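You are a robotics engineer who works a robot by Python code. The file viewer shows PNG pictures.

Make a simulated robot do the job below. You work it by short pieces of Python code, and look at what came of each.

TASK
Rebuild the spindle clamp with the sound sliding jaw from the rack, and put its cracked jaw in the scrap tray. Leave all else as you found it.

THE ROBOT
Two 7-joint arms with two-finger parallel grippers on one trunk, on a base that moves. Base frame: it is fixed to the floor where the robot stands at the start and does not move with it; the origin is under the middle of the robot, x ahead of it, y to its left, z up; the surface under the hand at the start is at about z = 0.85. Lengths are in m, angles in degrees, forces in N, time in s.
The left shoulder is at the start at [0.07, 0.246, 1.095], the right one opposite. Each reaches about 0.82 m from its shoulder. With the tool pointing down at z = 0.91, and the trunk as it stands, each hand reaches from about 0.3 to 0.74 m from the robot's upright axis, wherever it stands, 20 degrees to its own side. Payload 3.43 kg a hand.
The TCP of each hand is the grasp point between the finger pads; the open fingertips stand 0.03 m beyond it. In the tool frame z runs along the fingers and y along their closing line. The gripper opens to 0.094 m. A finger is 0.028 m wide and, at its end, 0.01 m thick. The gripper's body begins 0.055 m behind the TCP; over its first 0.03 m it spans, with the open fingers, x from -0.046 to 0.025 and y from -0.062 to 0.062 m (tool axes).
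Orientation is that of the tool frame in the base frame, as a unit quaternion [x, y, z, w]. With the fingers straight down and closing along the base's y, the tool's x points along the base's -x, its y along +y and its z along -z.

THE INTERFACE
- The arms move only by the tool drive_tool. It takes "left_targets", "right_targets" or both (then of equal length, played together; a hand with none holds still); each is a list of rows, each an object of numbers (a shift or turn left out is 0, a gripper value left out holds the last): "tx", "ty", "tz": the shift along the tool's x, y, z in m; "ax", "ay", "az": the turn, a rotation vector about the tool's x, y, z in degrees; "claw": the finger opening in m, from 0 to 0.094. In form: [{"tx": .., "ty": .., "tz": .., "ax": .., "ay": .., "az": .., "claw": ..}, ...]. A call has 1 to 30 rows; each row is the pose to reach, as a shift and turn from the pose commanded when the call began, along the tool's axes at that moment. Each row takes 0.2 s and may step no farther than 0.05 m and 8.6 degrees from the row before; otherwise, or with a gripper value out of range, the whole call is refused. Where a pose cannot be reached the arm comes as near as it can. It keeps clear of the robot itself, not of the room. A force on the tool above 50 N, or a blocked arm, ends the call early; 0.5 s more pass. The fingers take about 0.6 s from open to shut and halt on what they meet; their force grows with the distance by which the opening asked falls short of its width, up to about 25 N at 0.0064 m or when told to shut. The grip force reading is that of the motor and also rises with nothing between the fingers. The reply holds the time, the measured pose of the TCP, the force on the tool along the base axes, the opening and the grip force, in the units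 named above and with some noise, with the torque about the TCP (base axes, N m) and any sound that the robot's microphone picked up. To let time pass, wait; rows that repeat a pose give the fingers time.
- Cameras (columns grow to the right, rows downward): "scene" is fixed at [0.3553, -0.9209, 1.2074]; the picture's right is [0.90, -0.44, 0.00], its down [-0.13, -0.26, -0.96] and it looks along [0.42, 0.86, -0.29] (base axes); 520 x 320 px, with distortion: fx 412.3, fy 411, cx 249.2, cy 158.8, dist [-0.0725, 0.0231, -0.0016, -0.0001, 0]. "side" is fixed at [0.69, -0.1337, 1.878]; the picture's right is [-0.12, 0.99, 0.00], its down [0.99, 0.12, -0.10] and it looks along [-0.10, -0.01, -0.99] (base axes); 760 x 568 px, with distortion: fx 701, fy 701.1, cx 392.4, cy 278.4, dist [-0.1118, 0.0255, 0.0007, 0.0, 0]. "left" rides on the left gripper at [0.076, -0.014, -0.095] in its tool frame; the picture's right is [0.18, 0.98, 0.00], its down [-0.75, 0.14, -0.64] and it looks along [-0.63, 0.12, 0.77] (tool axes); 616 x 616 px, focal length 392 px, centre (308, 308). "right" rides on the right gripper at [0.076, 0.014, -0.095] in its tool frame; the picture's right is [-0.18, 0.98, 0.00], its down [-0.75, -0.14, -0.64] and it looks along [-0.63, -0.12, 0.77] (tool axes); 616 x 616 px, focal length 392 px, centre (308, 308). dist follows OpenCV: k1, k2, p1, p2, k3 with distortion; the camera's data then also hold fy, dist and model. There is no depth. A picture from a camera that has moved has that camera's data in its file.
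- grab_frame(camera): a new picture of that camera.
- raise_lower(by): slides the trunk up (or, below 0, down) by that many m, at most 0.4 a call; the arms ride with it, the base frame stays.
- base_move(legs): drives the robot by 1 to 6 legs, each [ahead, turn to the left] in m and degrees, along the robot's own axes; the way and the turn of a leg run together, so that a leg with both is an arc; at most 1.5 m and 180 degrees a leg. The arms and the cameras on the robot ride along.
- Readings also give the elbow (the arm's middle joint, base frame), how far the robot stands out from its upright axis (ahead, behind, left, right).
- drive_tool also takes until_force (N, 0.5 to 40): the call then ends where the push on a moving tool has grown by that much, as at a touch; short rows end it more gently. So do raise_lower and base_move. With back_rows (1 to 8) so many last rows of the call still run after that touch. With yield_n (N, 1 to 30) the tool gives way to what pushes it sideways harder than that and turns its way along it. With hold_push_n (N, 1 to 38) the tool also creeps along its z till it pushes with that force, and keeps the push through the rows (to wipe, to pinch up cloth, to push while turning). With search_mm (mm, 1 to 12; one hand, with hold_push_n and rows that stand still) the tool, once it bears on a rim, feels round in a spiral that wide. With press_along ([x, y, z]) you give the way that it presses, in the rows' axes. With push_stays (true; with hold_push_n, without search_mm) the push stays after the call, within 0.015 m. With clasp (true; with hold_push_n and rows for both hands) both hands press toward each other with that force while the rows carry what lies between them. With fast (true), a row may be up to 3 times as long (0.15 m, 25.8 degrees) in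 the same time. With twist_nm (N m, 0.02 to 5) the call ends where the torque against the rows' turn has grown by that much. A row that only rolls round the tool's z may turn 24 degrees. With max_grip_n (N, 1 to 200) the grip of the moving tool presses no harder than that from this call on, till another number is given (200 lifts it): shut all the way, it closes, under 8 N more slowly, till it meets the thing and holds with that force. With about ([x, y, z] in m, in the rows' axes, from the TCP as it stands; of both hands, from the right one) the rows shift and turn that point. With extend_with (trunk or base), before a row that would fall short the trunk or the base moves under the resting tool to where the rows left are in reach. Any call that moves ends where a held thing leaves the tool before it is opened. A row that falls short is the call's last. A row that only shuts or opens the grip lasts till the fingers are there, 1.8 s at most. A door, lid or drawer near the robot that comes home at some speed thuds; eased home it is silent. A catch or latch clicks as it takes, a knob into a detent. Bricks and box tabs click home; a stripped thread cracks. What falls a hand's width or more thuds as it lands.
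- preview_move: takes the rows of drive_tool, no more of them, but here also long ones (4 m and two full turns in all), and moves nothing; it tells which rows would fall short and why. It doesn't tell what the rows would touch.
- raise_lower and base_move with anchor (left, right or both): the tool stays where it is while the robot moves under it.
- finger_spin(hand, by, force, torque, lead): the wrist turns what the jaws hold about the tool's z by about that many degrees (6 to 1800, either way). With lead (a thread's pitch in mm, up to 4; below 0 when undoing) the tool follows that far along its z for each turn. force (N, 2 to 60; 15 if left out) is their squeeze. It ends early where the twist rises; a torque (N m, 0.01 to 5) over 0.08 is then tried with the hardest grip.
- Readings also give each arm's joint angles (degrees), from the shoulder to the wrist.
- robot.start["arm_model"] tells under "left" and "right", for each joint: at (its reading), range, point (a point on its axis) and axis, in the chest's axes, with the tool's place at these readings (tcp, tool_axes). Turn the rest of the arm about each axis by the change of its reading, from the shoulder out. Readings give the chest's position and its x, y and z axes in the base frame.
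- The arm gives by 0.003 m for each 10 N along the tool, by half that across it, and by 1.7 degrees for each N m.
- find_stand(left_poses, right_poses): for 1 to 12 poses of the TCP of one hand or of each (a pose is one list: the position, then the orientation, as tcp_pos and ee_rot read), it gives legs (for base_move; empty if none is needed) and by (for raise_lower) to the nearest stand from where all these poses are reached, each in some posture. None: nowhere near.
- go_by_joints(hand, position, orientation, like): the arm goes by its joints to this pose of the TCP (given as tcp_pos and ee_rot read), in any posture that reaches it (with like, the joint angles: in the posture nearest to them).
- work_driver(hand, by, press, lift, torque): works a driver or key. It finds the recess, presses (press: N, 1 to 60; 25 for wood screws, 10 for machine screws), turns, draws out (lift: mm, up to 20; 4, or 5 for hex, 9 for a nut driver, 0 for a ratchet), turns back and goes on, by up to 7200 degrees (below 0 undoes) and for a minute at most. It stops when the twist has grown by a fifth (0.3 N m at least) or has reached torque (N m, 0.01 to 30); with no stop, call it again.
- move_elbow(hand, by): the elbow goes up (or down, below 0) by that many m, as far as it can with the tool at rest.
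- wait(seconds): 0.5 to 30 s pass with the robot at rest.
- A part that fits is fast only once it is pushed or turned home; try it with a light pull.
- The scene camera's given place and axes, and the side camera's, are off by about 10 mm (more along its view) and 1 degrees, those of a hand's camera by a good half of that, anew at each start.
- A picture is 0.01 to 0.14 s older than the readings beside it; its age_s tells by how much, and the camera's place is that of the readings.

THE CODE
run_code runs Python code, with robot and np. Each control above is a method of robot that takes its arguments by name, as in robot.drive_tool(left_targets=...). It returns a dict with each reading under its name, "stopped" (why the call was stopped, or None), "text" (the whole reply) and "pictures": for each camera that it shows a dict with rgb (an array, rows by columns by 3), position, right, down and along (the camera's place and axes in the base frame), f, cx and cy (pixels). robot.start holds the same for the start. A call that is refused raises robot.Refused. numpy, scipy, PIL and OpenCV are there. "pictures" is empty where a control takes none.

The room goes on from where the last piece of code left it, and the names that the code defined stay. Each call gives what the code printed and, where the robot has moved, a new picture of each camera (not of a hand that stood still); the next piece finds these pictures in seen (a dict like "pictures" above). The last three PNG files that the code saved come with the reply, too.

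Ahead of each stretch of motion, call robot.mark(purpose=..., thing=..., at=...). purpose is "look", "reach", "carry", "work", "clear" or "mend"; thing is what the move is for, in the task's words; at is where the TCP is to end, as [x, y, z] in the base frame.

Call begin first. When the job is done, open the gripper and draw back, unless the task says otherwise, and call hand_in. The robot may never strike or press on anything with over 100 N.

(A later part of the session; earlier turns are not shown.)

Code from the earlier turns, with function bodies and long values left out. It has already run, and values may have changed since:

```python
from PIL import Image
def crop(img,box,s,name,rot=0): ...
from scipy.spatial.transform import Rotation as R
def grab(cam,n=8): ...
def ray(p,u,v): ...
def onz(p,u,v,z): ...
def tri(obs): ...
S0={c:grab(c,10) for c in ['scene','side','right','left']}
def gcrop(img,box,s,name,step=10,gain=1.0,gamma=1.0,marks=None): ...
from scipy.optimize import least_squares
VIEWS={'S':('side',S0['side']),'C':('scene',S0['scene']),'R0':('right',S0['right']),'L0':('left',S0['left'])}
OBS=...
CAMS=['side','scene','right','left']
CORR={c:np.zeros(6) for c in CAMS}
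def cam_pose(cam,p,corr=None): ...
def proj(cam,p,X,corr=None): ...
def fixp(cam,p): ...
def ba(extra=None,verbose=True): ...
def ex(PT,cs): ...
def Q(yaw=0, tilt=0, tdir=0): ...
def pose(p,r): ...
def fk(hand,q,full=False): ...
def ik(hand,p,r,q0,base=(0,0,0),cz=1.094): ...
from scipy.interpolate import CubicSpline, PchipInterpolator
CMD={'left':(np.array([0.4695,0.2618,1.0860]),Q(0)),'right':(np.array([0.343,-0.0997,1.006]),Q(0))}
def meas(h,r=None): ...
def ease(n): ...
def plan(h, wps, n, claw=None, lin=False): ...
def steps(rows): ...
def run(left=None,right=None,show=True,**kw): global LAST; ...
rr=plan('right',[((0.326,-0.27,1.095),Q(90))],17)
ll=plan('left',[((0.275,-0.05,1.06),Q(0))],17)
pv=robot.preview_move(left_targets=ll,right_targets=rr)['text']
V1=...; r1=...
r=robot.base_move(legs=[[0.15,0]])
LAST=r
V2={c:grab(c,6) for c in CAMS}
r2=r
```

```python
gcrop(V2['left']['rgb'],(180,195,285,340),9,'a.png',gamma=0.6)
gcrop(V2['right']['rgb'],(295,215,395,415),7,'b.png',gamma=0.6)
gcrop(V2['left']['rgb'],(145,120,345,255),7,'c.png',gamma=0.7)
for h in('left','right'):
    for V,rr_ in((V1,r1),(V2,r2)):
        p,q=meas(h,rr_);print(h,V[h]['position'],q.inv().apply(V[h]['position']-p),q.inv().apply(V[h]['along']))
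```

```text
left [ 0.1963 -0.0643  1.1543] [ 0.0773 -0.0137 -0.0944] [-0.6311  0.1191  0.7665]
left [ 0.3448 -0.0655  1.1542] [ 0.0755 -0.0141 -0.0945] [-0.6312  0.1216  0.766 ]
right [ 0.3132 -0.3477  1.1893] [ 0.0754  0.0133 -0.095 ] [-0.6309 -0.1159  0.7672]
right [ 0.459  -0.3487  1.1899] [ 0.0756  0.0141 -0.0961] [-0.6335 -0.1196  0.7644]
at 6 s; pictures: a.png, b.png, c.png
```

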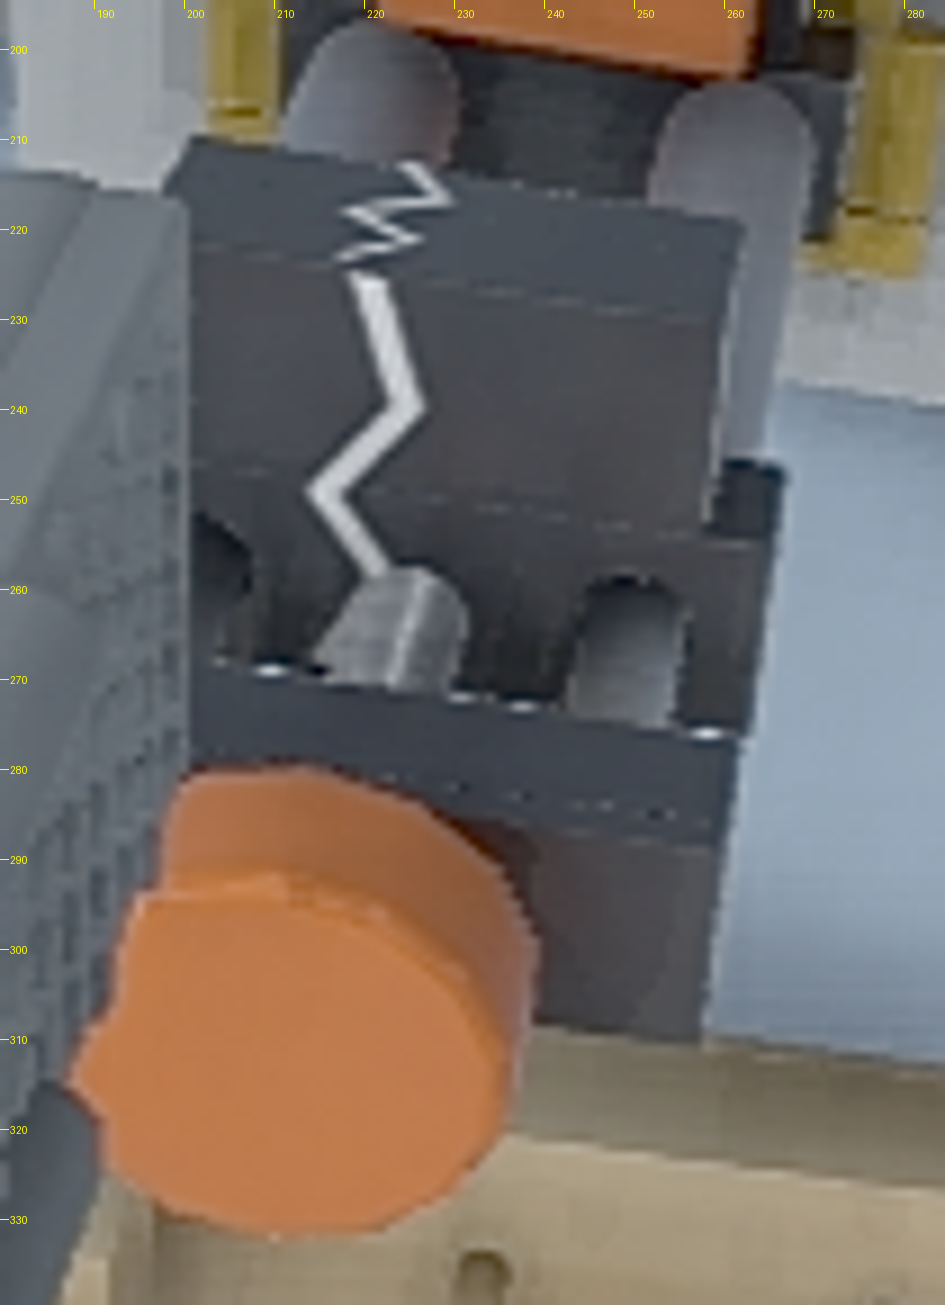

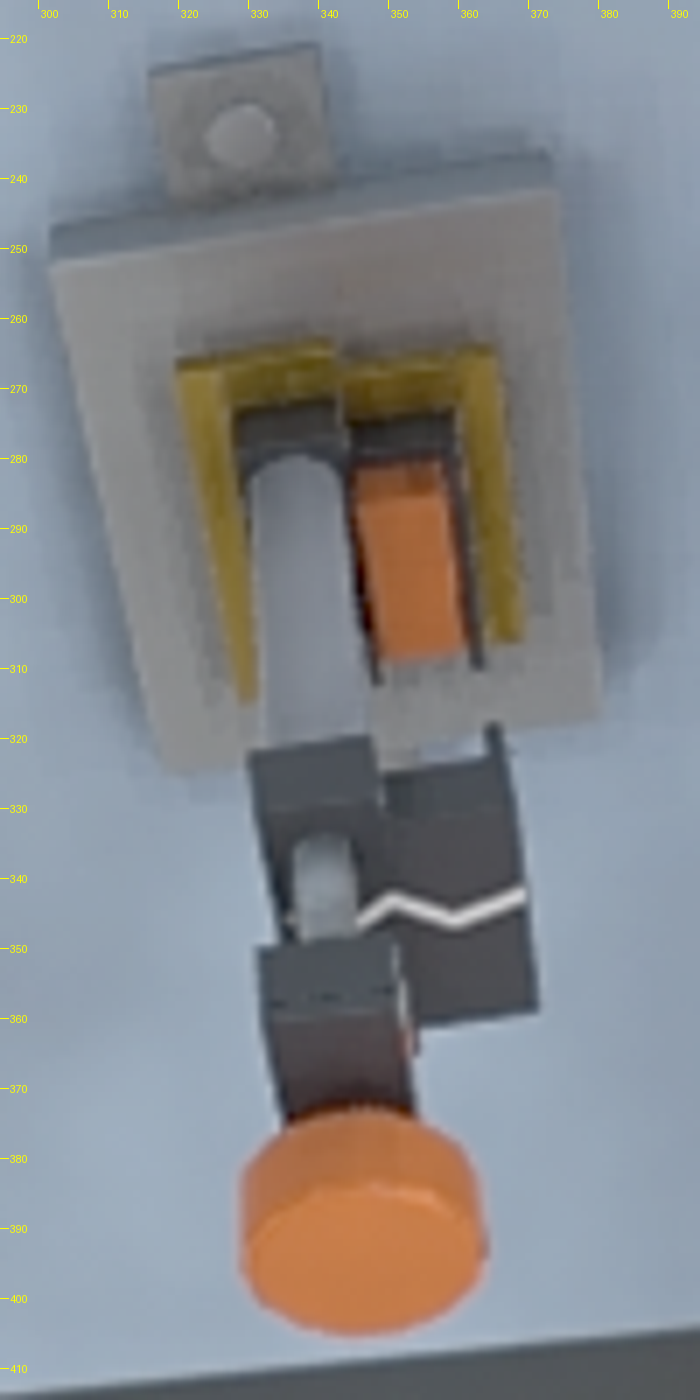

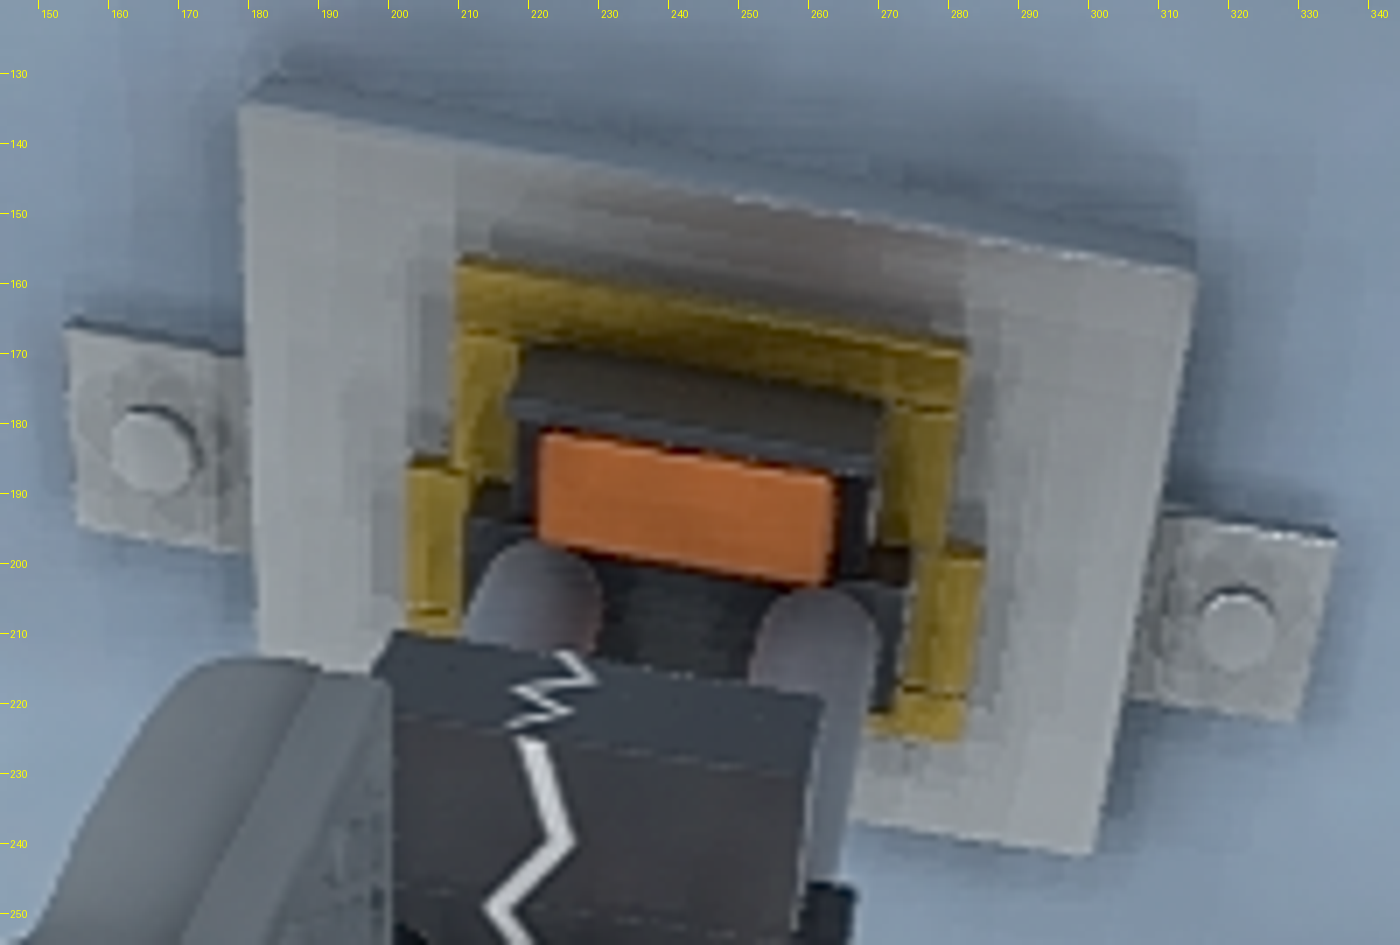

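```python
for c in('left','right'):
    A=np.array([np.r_[(p:=robot.grab_frame(camera=c)['pictures'][c])['position'],p['along'],p['right']] for i in range(6)]);print(c);print(A)
gcrop(V2['left']['rgb'],(300,310,450,385),9,'a.png',gamma=0.6)
gcrop(V2['right']['rgb'],(160,230,290,425),6,'b.png',gamma=0.6)
gcrop(V2['scene']['rgb'],(60,30,200,150),9,'c.png',gamma=0.7)
```

```text
left
[[ 0.3448 -0.0655  1.1542  0.6337  0.115  -0.765  -0.1792  0.9838 -0.0006]
 [ 0.3448 -0.0655  1.1542  0.6337  0.115  -0.765  -0.1792  0.9838 -0.0006]
 [ 0.3448 -0.0655  1.1542  0.6337  0.115  -0.765  -0.1792  0.9838 -0.0006]
 [ 0.3448 -0.0655  1.1542  0.6337  0.115  -0.765  -0.1792  0.9838 -0.0006]
 [ 0.3448 -0.0655  1.1542  0.6337  0.115  -0.765  -0.1792  0.9838 -0.0006]
 [ 0.3448 -0.0655  1.1542  0.6337  0.115  -0.765  -0.1792  0.9838 -0.0006]]
right
[[ 0.459  -0.3487  1.1899  0.1185  0.6324 -0.7655 -0.9829  0.1843  0.0001]
 [ 0.459  -0.3487  1.1899  0.1185  0.6324 -0.7655 -0.9829  0.1843  0.0001]
 [ 0.459  -0.3487  1.1899  0.1185  0.6324 -0.7655 -0.9829  0.1843  0.0001]
 [ 0.459  -0.3487  1.1899  0.1185  0.6324 -0.7655 -0.9829  0.1843  0.0001]
 [ 0.459  -0.3487  1.1899  0.1185  0.6324 -0.7655 -0.9829  0.1843  0.0001]
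 [ 0.459  -0.3487  1.1899  0.1185  0.6324 -0.7655 -0.9829  0.1843  0.0001]]
at 6 s; pictures: a.png, b.png, c.png
```

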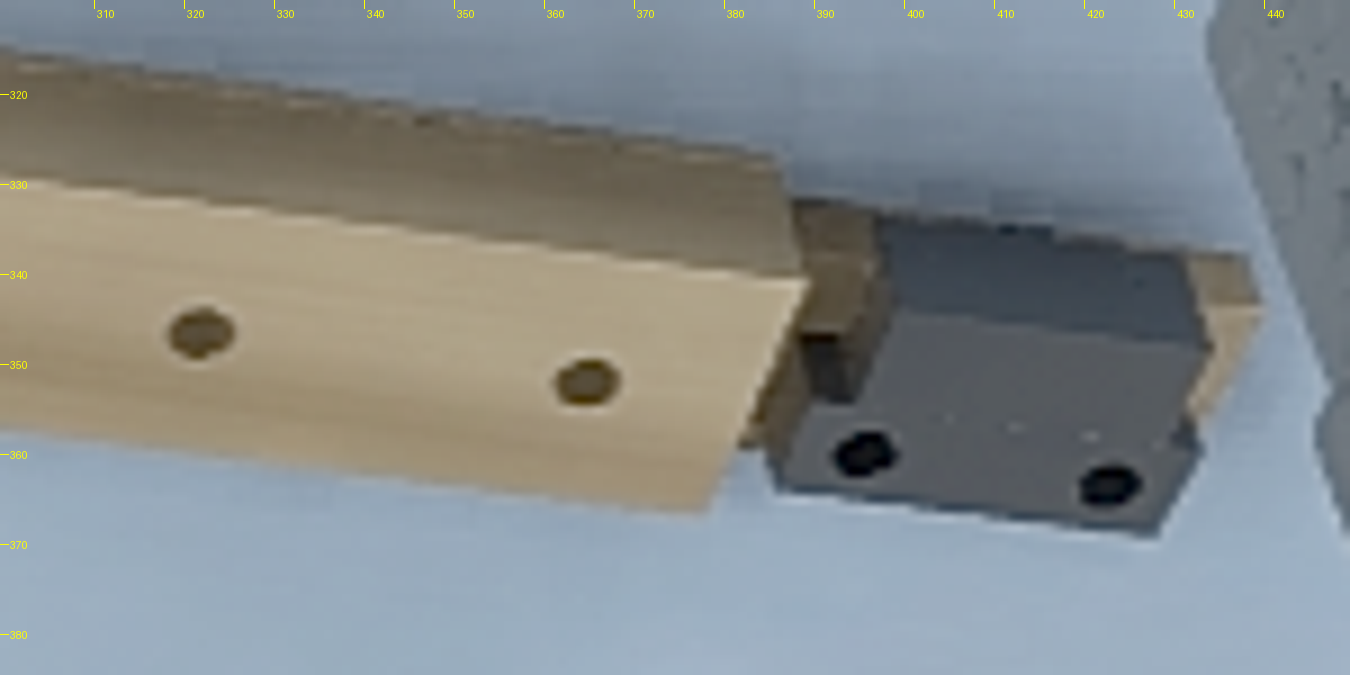

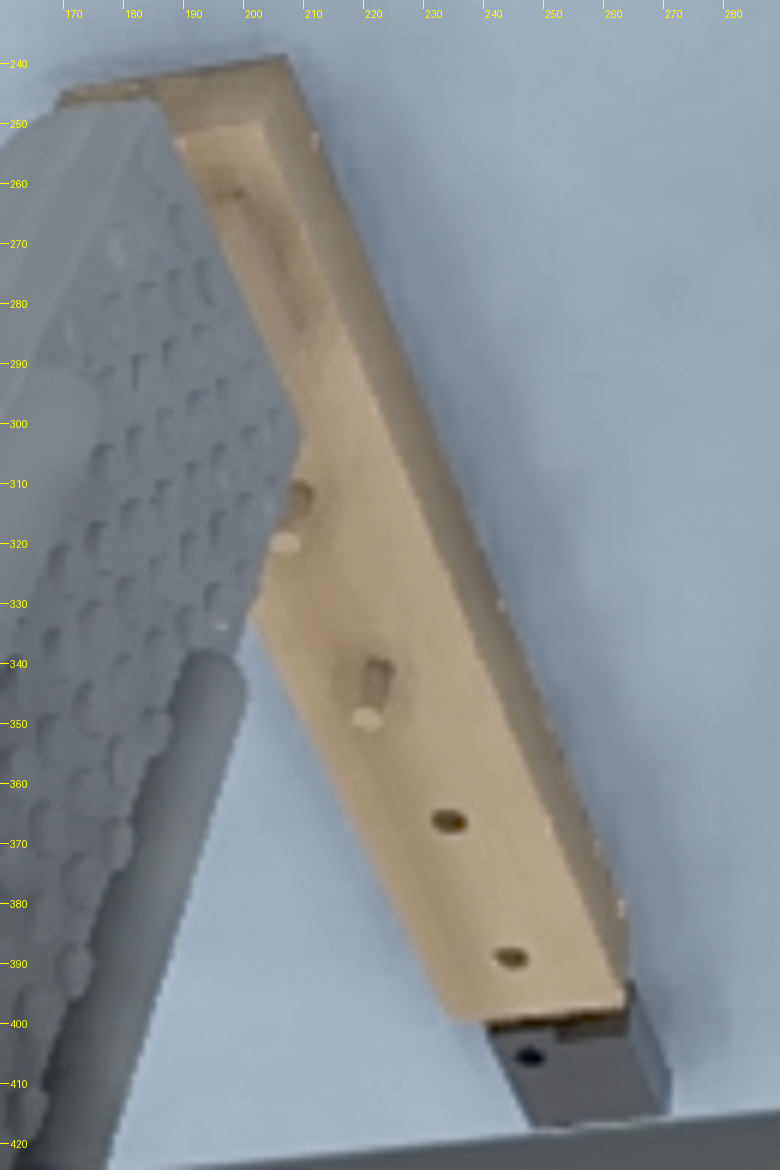

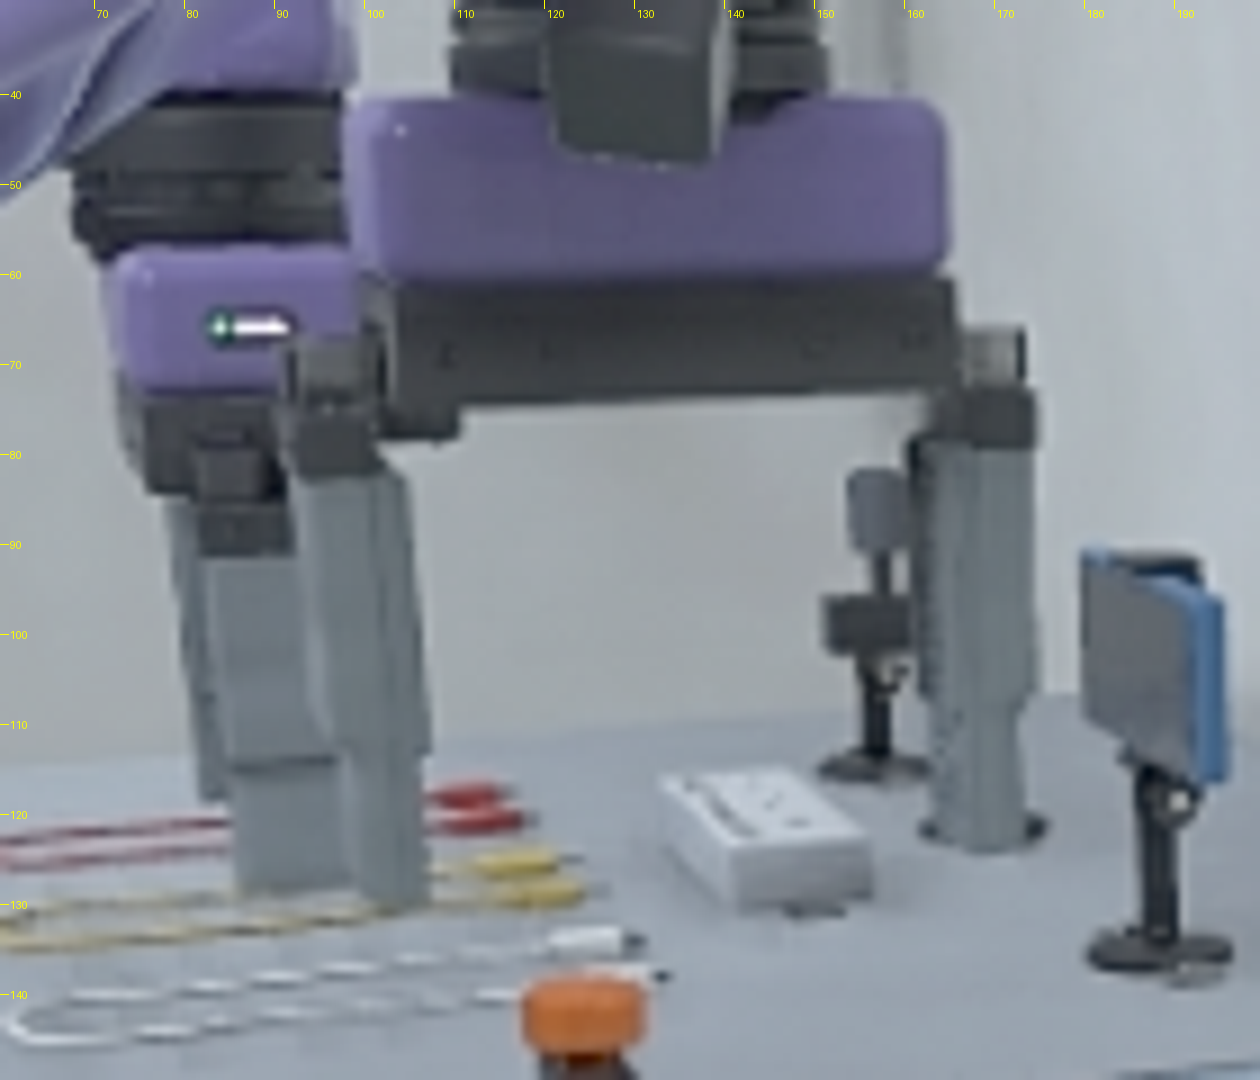

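```python
def mosaic(items,name,s,gamma=0.6):
    ims=[]
    for img,box in items:
        gcrop(img,box,s,'_t.bmp',gamma=gamma);ims.append(Image.open('_t.bmp').copy())
    W=sum(i.width+6 for i in ims);H=max(i.height for i in ims);M=Image.new('RGB',(W,H));x=0
    for i in ims:M.paste(i,(x,0));x+=i.width+6
    M.save(name)
L=S0['left']['rgb'];Rr_=S0['right']['rgb']
mosaic([(L,(140,200,220,340)),(L,(420,245,500,385))],'a.png',8)
mosaic([(Rr_,(145,235,225,375)),(Rr_,(435,190,515,330))],'b.png',8)
def blob(img,u,v,r=19):
    g=img[int(v)-r:int(v)+r+1,int(u)-r:int(u)+r+1].astype(float).mean(2)
    return g
mosaic([(L,(98,435,142,475)),(L,(219,447,263,487)),(L,(485,472,529,512)),(Rr_,(147,451,191,491)),(Rr_,(421,428,465,468)),(Rr_,(48,459,92,499)),(Rr_,(547,417,591,457))],'c.png',5,gamma=0.45)
```

```text
at 6 s; pictures: a.png, b.png, c.png
```

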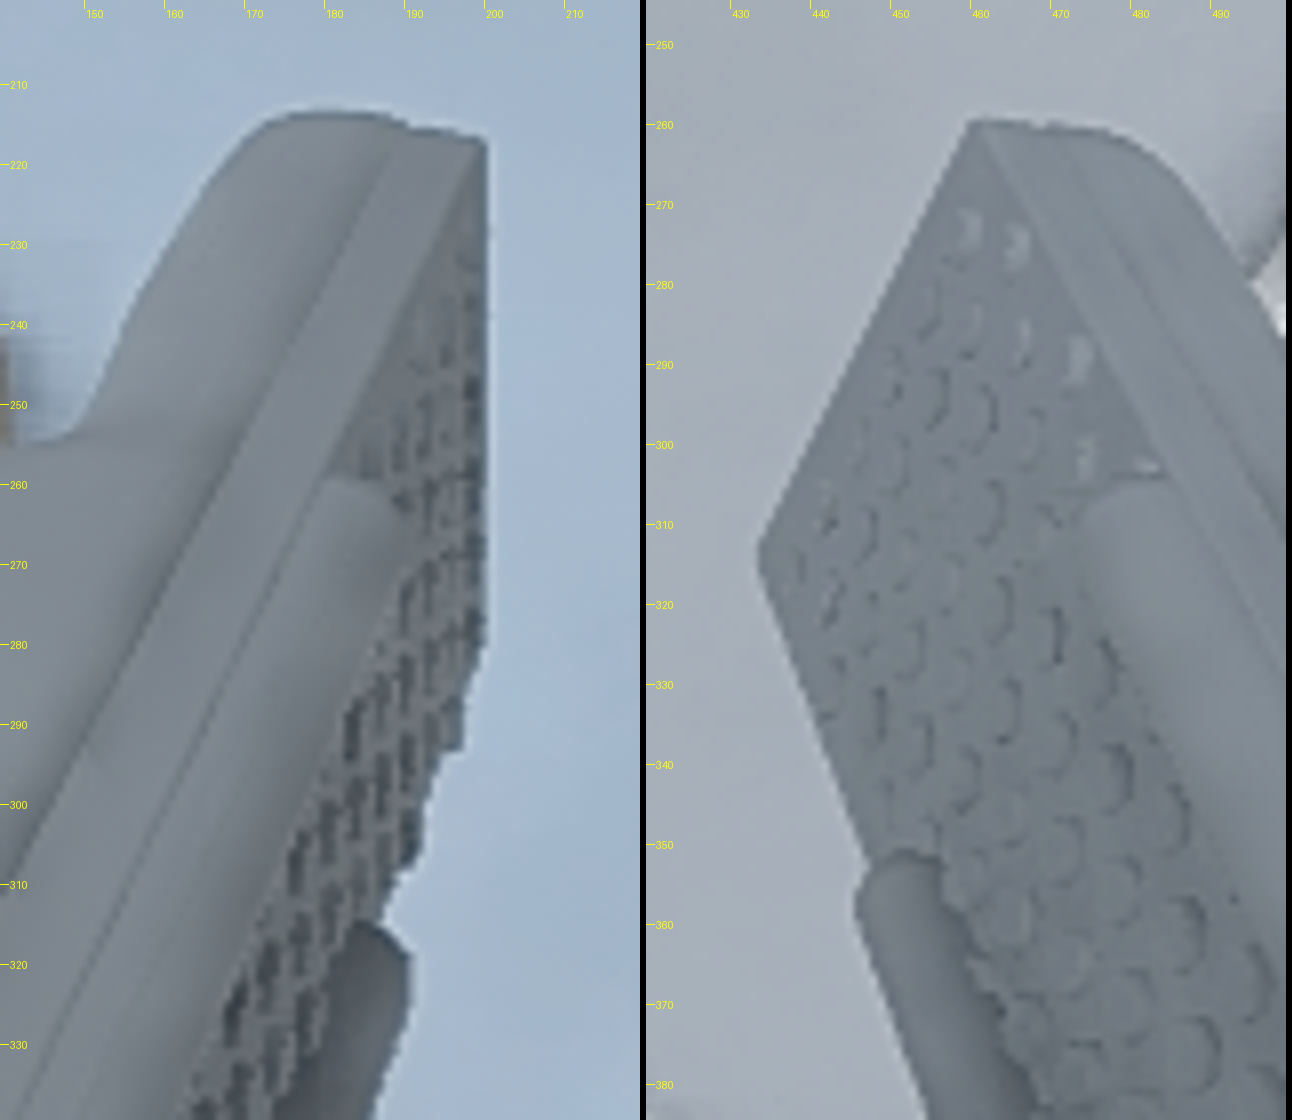

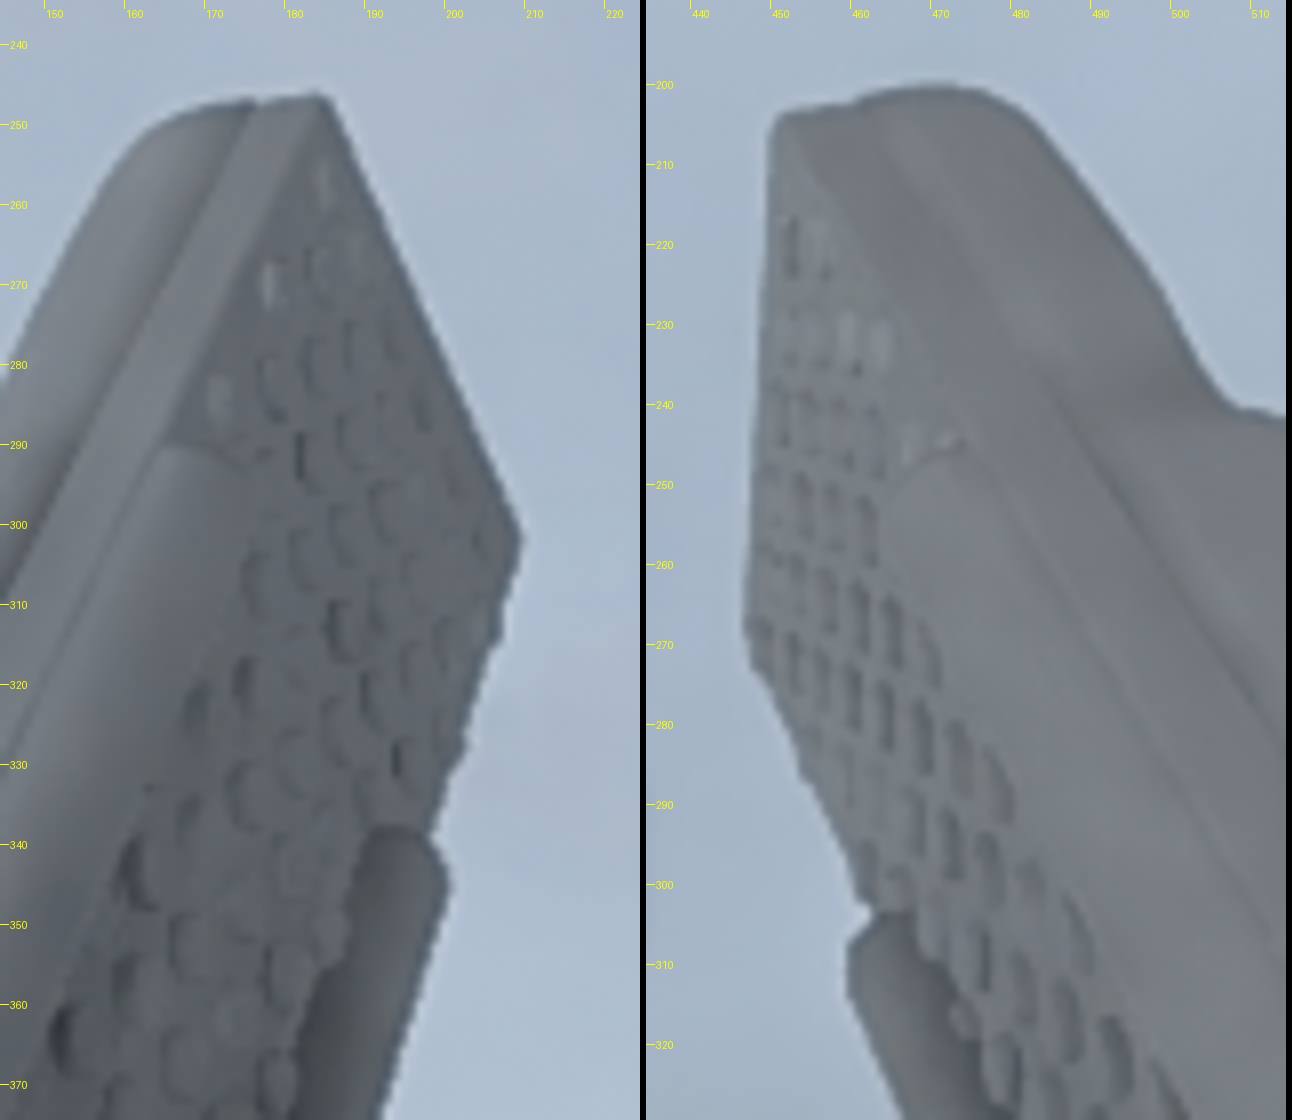

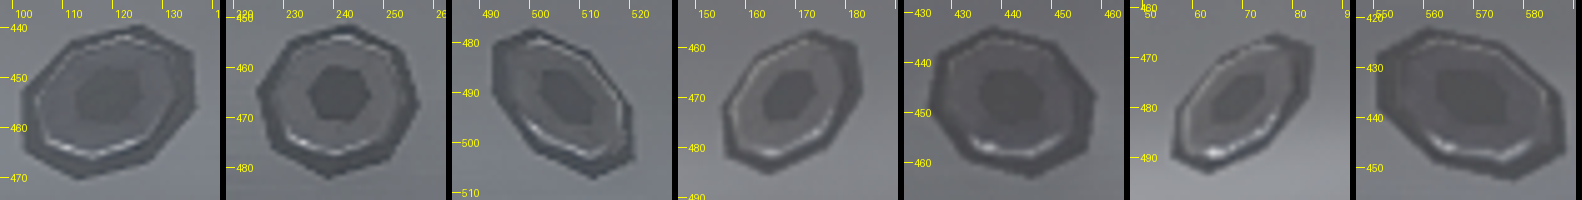

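```python
def mount(h):
    s=1 if h=='right' else -1;a=np.radians(10.62)*s;t=np.radians(40)
    right=np.array([-np.sin(a),np.cos(a),0]);along=np.array([-np.cos(a)*np.sin(t),-np.sin(a)*np.sin(t),np.cos(t)]);down=np.cross(along,right)
    return dict(position=np.array([0.0757,0.0142*s,-0.095]),right=right,down=down,along=along,f=391.8,cx=308.,cy=308.)
def tcp_of(h,p):
    m=mount(h);Rm=np.array([m['right'],m['down'],m['along']]).T
    Rw=R.from_matrix(np.array([p['right'],p['down'],p['along']]).T@Rm.T)
    return np.array(p['position'])-Rw.apply(m['position']),Rw
def err(h,p,r): return np.degrees((tcp_of(h,p)[1]*r.inv()).as_rotvec())
for V,rs in((S0,(Q(0),Q(0))),(V1,(Q(0),Q(90))),(V2,(Q(0),Q(90)))):
    for h,r_ in zip(('left','right'),rs): print(h,tcp_of(h,V[h])[0],err(h,V[h],r_))
VIEWS.update(L1=('left',V1['left']),L2=('left',V2['left']),R2=('right',V2['right']),R1=('right',V1['right']))
def add(v,**kw):
    for n,uv in kw.items(): OBS.setdefault(n,{})[v]=uv
add('L1',pl_nl=(284.5,308.6),pl_fl=(276.2,358.6),bolt_l=(291.6,337.2),jaw_fr=(193.3,383.6),jaw_fl=(239.6,388.3),jaw_bl=(243,412.5),jaw_br=(187.3,406.8),jaw_lipl=(241.6,374.6),jaw_lipr=(197,369.6),jaw_cl=(244.8,401.7))
add('L2',pl_nr=(178.7,134),pl_nl=(315.5,158.8),pl_fl=(300.4,241.8),bolt_r=(166,184),bolt_l=(321.2,209.8),jaw_fl=(259.7,230.2),jaw_lipl=(261.8,219.4),jaw_lipr=(200.8,209.7),jaw_cl=(265.3,255),
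    br_fl=(261,288.6),br_bl=(257.7,310.7),br_fl0=(262,276.3),rk_h1=(321.8,346.5),rk_h2=(364.7,352),rk_nl=(389.4,340.6),rk_fl=(378,366.6),sp_hr=(395.6,359.9),sp_hl=(422.8,363.4),sp_fr=(398.6,343.8),sp_fl=(434,348.3),sp_br=(385.8,363.8),sp_bl=(428,369))
add('R2',pl_nr=(373.8,241.8),pl_fr=(301.6,252.4),pl_nl=(380.3,316.8),pl_fl=(317.7,325.4),bolt_r=(329,234),jaw_fl=(371.4,358.8),jaw_lipr=(365.8,317.6),jaw_br=(331,330.2),
    br_br=(332.7,359.5),br_fr=(351.8,357.2),br_br0=(331.2,349.9),br_fr0=(350.7,348.2),jaw_br0=(330,321.8),rk_h1=(234.3,366.2),rk_h2=(244.7,389),rk_nl=(263.4,397.6),rk_fl=(234.6,399.6),sp_hr=(247.7,405.6),knob=(346.3,394.3))
add('S',br_br=(413.3,198.7),br_bl=(449.2,202),br_fr=(414.2,187.3),br_fl=(450.6,190.5),sp_br=(526.3,327.6),sp_bl=(558.6,330.6))
add('R0',jaw_lipr=(313.6,368.6),jaw_lipl=(372,362.3),jaw_cl=(384.3,396.3))
add('L2',knob=(211.8,313))
GF={'left':dict(n0=(200.3,216.3),n1=(460,259.3),f0=(200.2,280),f1=(433,313.5),o0=(119,454),i0=(240,465.5),i1=(507,490.5)),
    'right':dict(n0=(185,246),n1=(450,204),f0=(210,301.5),f1=(446.5,268),o0=(68.5,477.8),i0=(168.5,469.5),i1=(441.8,446.5),o1=(568.8,435.5))}
PTS={}
def ba2(extra=None,verbose=True,sp=0.0004):
    names=[n for n in OBS if len(OBS[n])>=2]
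    X0=np.array([tri([(fixp(*VIEWS[v]),*uv) for v,uv in OBS[n].items()])[0] for n in names])
    hv=[v for v in VIEWS if VIEWS[v][0] in('left','right')]
    g0=np.array([.014,.047,.03,.025,-.065,.02,.04]);gs=np.array([.001,.0006,.0006,.003,.02,.02,.02])
    nv=24+7+6*len(hv)
    def f(x):
        cs={c:x[6*i:6*i+6] for i,c in enumerate(CAMS)};g=x[24:31];dv=dict(zip(hv,x[31:nv].reshape(-1,6)));X=x[nv:].reshape(-1,3);res=[]
        D=dict(zip(names,X))
        for v,(c,p) in VIEWS.items():
            ns=[n for n in names if v in OBS[n]]
            if ns: res+=list(((proj(c,p,np.array([D[n] for n in ns]),cs[c]+dv.get(v,0))-np.array([OBS[n][v] for n in ns]))/0.5).ravel())
        for h in GF:
            G=dict(n0=(g[0],-g[1],g[2]),n1=(g[0],g[1],g[2]),f0=(-g[0],-g[1],g[2]),f1=(-g[0],g[1],g[2]),i0=(g[3],-g[5],g[4]),i1=(g[3],g[5],g[4]),o0=(g[3],-g[6],g[4]),o1=(g[3],g[6],g[4]))
            res+=list(((proj(h,mount(h),np.array([G[k] for k in GF[h]]),cs[h])-np.array(list(GF[h].values())))/0.7).ravel())
        res+=list((g-g0)/gs)
        for v in hv: res+=list(dv[v][:3]/sp)+list(dv[v][3:]/np.radians(.08))
        for c in CAMS:
            k=1 if c in('side','scene') else .55
            res+=list(cs[c][:3]/(k*np.array([.006,.006,.009])))+list(cs[c][3:]/(k*np.radians(.6)))
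        if extra: res+=list(extra(D,cs))
        return np.array(res)
    s=least_squares(f,np.r_[np.concatenate([CORR[c] for c in CAMS]),g0,np.zeros(6*len(hv)),X0.ravel()],x_scale=0.01,loss='soft_l1',f_scale=2)
    for i,c in enumerate(CAMS): CORR[c]=s.x[6*i:6*i+6]
    sd=np.sqrt(np.diag(np.linalg.inv(s.jac.T@s.jac)))
    PT=dict(zip(names,s.x[nv:].reshape(-1,3)));DV=dict(zip(hv,s.x[31:nv].reshape(-1,6)))
    if verbose:
        print('cost',s.cost,len(s.fun)-len(s.x),'g',s.x[24:31])
        for c in CAMS: print(c,CORR[c][:3]*1000,np.degrees(CORR[c][3:]))
        for v in hv: print(v,(DV[v][:3]*1000).round(2),np.degrees(DV[v][3:]).round(2))
        for i,n in enumerate(names): print(n,PT[n],(sd[nv+3*i:nv+3+3*i]*1000).round(1),{v:float(np.linalg.norm(proj(*VIEWS[v],PT[n],CORR[VIEWS[v][0]]+DV.get(v,0))[0]-uv).round(1)) for v,uv in OBS[n].items()})
    return PT,DV
PT,DV=ba2(ex)
```

```text
left [0.4678 0.2629 1.0853] [-0.0401  0.0784 -0.0182]
right [ 0.3441 -0.0998  1.0061] [-0.0808  0.0131  0.0414]
left [ 0.2719 -0.05    1.0592] [-0.0343  0.0386  0.0981]
right [ 0.3271 -0.2722  1.0941] [-0.0791  0.2878 -0.1617]
left [ 0.4207 -0.0517  1.0593] [-0.0167 -0.0964 -0.2956]
right [ 0.4732 -0.2729  1.095 ] [ 0.0469 -0.0038  0.001 ]
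cost 39.342557315901985 161 g [ 0.0134  0.0474  0.0299  0.0242 -0.0636  0.0215  0.039 ]
side [ 3.4689 -4.7569 -3.3526] [0.0923 0.1453 0.8172]
scene [  2.1861  -0.0492 -10.9489] [-0.6836 -0.0425 -0.8062]
right [-3.2006 -2.7515 -1.9659] [-0.1526 -0.1524 -0.6255]
left [-5.8817 -5.5965 -3.0144] [ 0.4207 -0.549   0.126 ]
R0 [ 0.17 -0.3  -0.06] [ 0.04  0.04 -0.03]
L0 [-0.12  0.26 -0.06] [-0.06 -0.04 -0.04]
L1 [-0.1   0.2   0.08] [-0.07 -0.02  0.04]
L2 [-0.02 -0.32 -0.08] [ 0.08  0.02 -0.01]
R2 [-0.12  0.02  0.03] [0.03 0.01 0.01]
R1 [ 0.  0. -0.] [-0. -0. -0.]
pl_nr [ 0.4368 -0.1507  0.8595] [0.6 0.5 1.3] {'S': 0.6, 'R0': 0.4, 'C': 0.5, 'L2': 0.4, 'R2': 0.4}
pl_nl [ 0.4366 -0.0519  0.8595] [0.6 0.5 1.3] {'S': 0.6, 'R0': 0.4, 'C': 0.8, 'L1': 0.7, 'L2': 0.4, 'R2': 0.3}
pl_fr [ 0.5076 -0.1503  0.8594] [0.7 0.6 1.3] {'S': 0.4, 'R0': 0.3, 'C': 0.3, 'R2': 0.2}
pl_fl [ 0.5076 -0.0517  0.8595] [0.7 0.5 1.3] {'S': 0.1, 'R0': 0.5, 'C': 0.4, 'L1': 0.3, 'L2': 0.2, 'R2': 0.3}
bolt_r [ 0.478  -0.1633  0.8545] [0.6 0.5 1.3] {'S': 0.4, 'R0': 0.1, 'C': 0.1, 'L2': 0.1, 'R2': 0.2}
bolt_l [ 0.4779 -0.0393  0.8545] [0.7 0.5 1.3] {'S': 0.3, 'R0': 0.0, 'L1': 0.3, 'L2': 0.3}
jaw_fr [ 0.4544 -0.1198  0.9474] [0.7 0.5 1.2] {'S': 0.3, 'R0': 0.1, 'L1': 0.3}
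jaw_fl [ 0.454  -0.0825  0.9474] [0.6 0.4 1.2] {'S': 0.3, 'R0': 0.2, 'C': 0.5, 'L1': 0.2, 'L2': 0.3, 'R2': 0.2}
knob [ 0.4784 -0.1002  0.9974] [0.6 0.4 1.1] {'S': 0.3, 'C': 0.3, 'R2': 0.3, 'L2': 0.2}
blk_h [ 0.6174 -0.1506  0.8912] [1.  0.9 1.9] {'S': 0.3, 'C': 0.5}
rk_h1 [ 0.6177 -0.0114  0.8701] [0.8 0.7 1.5] {'S': 0.1, 'C': 0.2, 'L2': 0.1, 'R2': 0.1}
rk_h2 [0.6175 0.0336 0.8701] [0.8 0.7 1.5] {'S': 0.0, 'C': 0.4, 'L0': 0.0, 'L2': 0.1, 'R2': 0.1}
rk_nl [0.5978 0.0539 0.8701] [0.8 0.7 1.5] {'S': 0.2, 'L0': 0.1, 'C': 0.2, 'L2': 0.3, 'R2': 0.6}
rk_fl [0.6371 0.0535 0.87  ] [0.9 0.8 1.5] {'S': 0.4, 'L0': 0.1, 'C': 0.1, 'L2': 0.2, 'R2': 0.3}
sp_hr [0.6236 0.0686 0.8699] [0.9 0.8 1.5] {'S': 0.2, 'L0': 0.2, 'L2': 0.1, 'R2': 0.1}
sp_hl [0.6233 0.0982 0.8699] [0.9 0.8 1.5] {'S': 0.4, 'L0': 0.4, 'L2': 0.3}
sp_fr [0.6002 0.0646 0.8698] [0.9 0.8 1.5] {'S': 0.8, 'L0': 1.0, 'L2': 0.4}
sp_fl [0.6    0.1019 0.8698] [0.9 0.8 1.5] {'S': 0.1, 'L0': 0.2, 'C': 0.3, 'L2': 0.2}
jaw_br [ 0.4852 -0.125   0.9486] [0.6 0.6 1.2] {'L1': 0.3, 'R2': 0.3}
jaw_lipl [ 0.4545 -0.0826  0.9325] [0.9 0.4 1.5] {'L1': 0.3, 'L2': 0.1, 'R0': 0.3}
jaw_lipr [ 0.4546 -0.1199  0.9324] [0.6 0.4 1.2] {'L1': 0.4, 'L2': 0.4, 'R2': 0.0, 'R0': 0.2}
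jaw_cl [ 0.4696 -0.0774  0.9482] [1.  0.4 1.5] {'L1': 0.7, 'L2': 0.1, 'R0': 0.3}
br_fl [ 0.4697 -0.0768  0.9821] [0.8 0.4 1.3] {'L2': 0.0, 'S': 0.1}
br_bl [ 0.4853 -0.0771  0.9826] [0.8 0.4 1.3] {'L2': 0.0, 'S': 0.0}
sp_br [0.6315 0.0601 0.8697] [1.1 0.9 1.8] {'L2': 0.3, 'S': 0.4}
sp_bl [0.6309 0.107  0.87  ] [1.1 1.  1.8] {'L2': 0.1, 'S': 0.1}
br_br [ 0.4852 -0.124   0.9806] [0.6 0.8 1.4] {'R2': 0.2, 'S': 0.3}
br_fr [ 0.4702 -0.1245  0.981 ] [0.6 0.8 1.4] {'R2': 0.1, 'S': 0.2}
at 6 s; pictures: none, as the robot has not moved
```

```python
CMD['left']=tcp_of('left',V2['left']);CMD['right']=tcp_of('right',V2['right'])
CX,CY=0.4778,-0.1011
ll=plan('left',[((CX-0.008,CY+0.005,1.035),Q(0)),((CX,CY,1.012),Q(0)),((CX,CY,0.995),Q(0))],10,claw=lambda u:0.094-0.030*min(1,u*1.2))
print(steps(ll));pv=robot.preview_move(left_targets=ll)['text'];print(pv)
if pv.startswith('every'):
    robot.mark(purpose='reach',thing='bridge of the spindle clamp',at=[CX,CY,0.995])
    r=run(ll,until_force=8) if False else run(ll)
    V3={c:grab(c,6) for c in CAMS}
    print(tcp_of('left',V3['left'])[0],err('left',V3['left'],Q(0)))
    gcrop(V3['left']['rgb'],(200,130,460,400),4.5,'a.png',gamma=0.6,step=20)
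```

```text
(np.float64(0.0162), np.float64(0.08))
every row is in reach
t: 8.7
left_tcp_pos: [0.4787, -0.1004, 0.9946]
left_ee_rot: [-0.001, 1.0, 0.002, 0.0]
left_wrist_force: [0.2, 1.1, 0.3]
left_moment: [0.02, 0.01, -0.01]
left_grip_width: 0.064
left_grasp_force: 0.0
left_joint angles: [143.6, -4.2, 64.6, 101.6, -14.7, -73.7, 99.2]
left_elbow: [0.4024, 0.1997, 1.3198]
right_tcp_pos: [0.4732, -0.2741, 1.0945]
right_ee_rot: [0.707, -0.707, 0.0, 0.001]
right_wrist_force: [1.2, 0.9, 0.2]
right_moment: [0.01, 0.02, -0.01]
right_grip_width: 0.094
right_grasp_force: 0.1
right_joint angles: [153.6, 75.0, 61.4, 130.0, -6.9, -134.1, 15.0]
right_elbow: [0.2753, -0.5205, 1.1764]
left joints allow a turn about the tool's z of: [340.0, -90.0]
trunk travel left (down, up): [-0.675, 0.165]
robot x, y, heading: [0.1505, -0.0029, -0.3]
stands out: [0.389, 0.272, 0.309, 0.591]
chest position: [0.1484, -0.0002, 1.0956]
chest axes: [[1.0, -0.0056, 0.0], [0.0056, 1.0, 0.0003], [0.0, -0.0003, 1.0]]
[ 0.4772 -0.0998  0.9928] [0.1789 0.0997 0.1226]
at 9 s; pictures: scene, left, side, a.png
```

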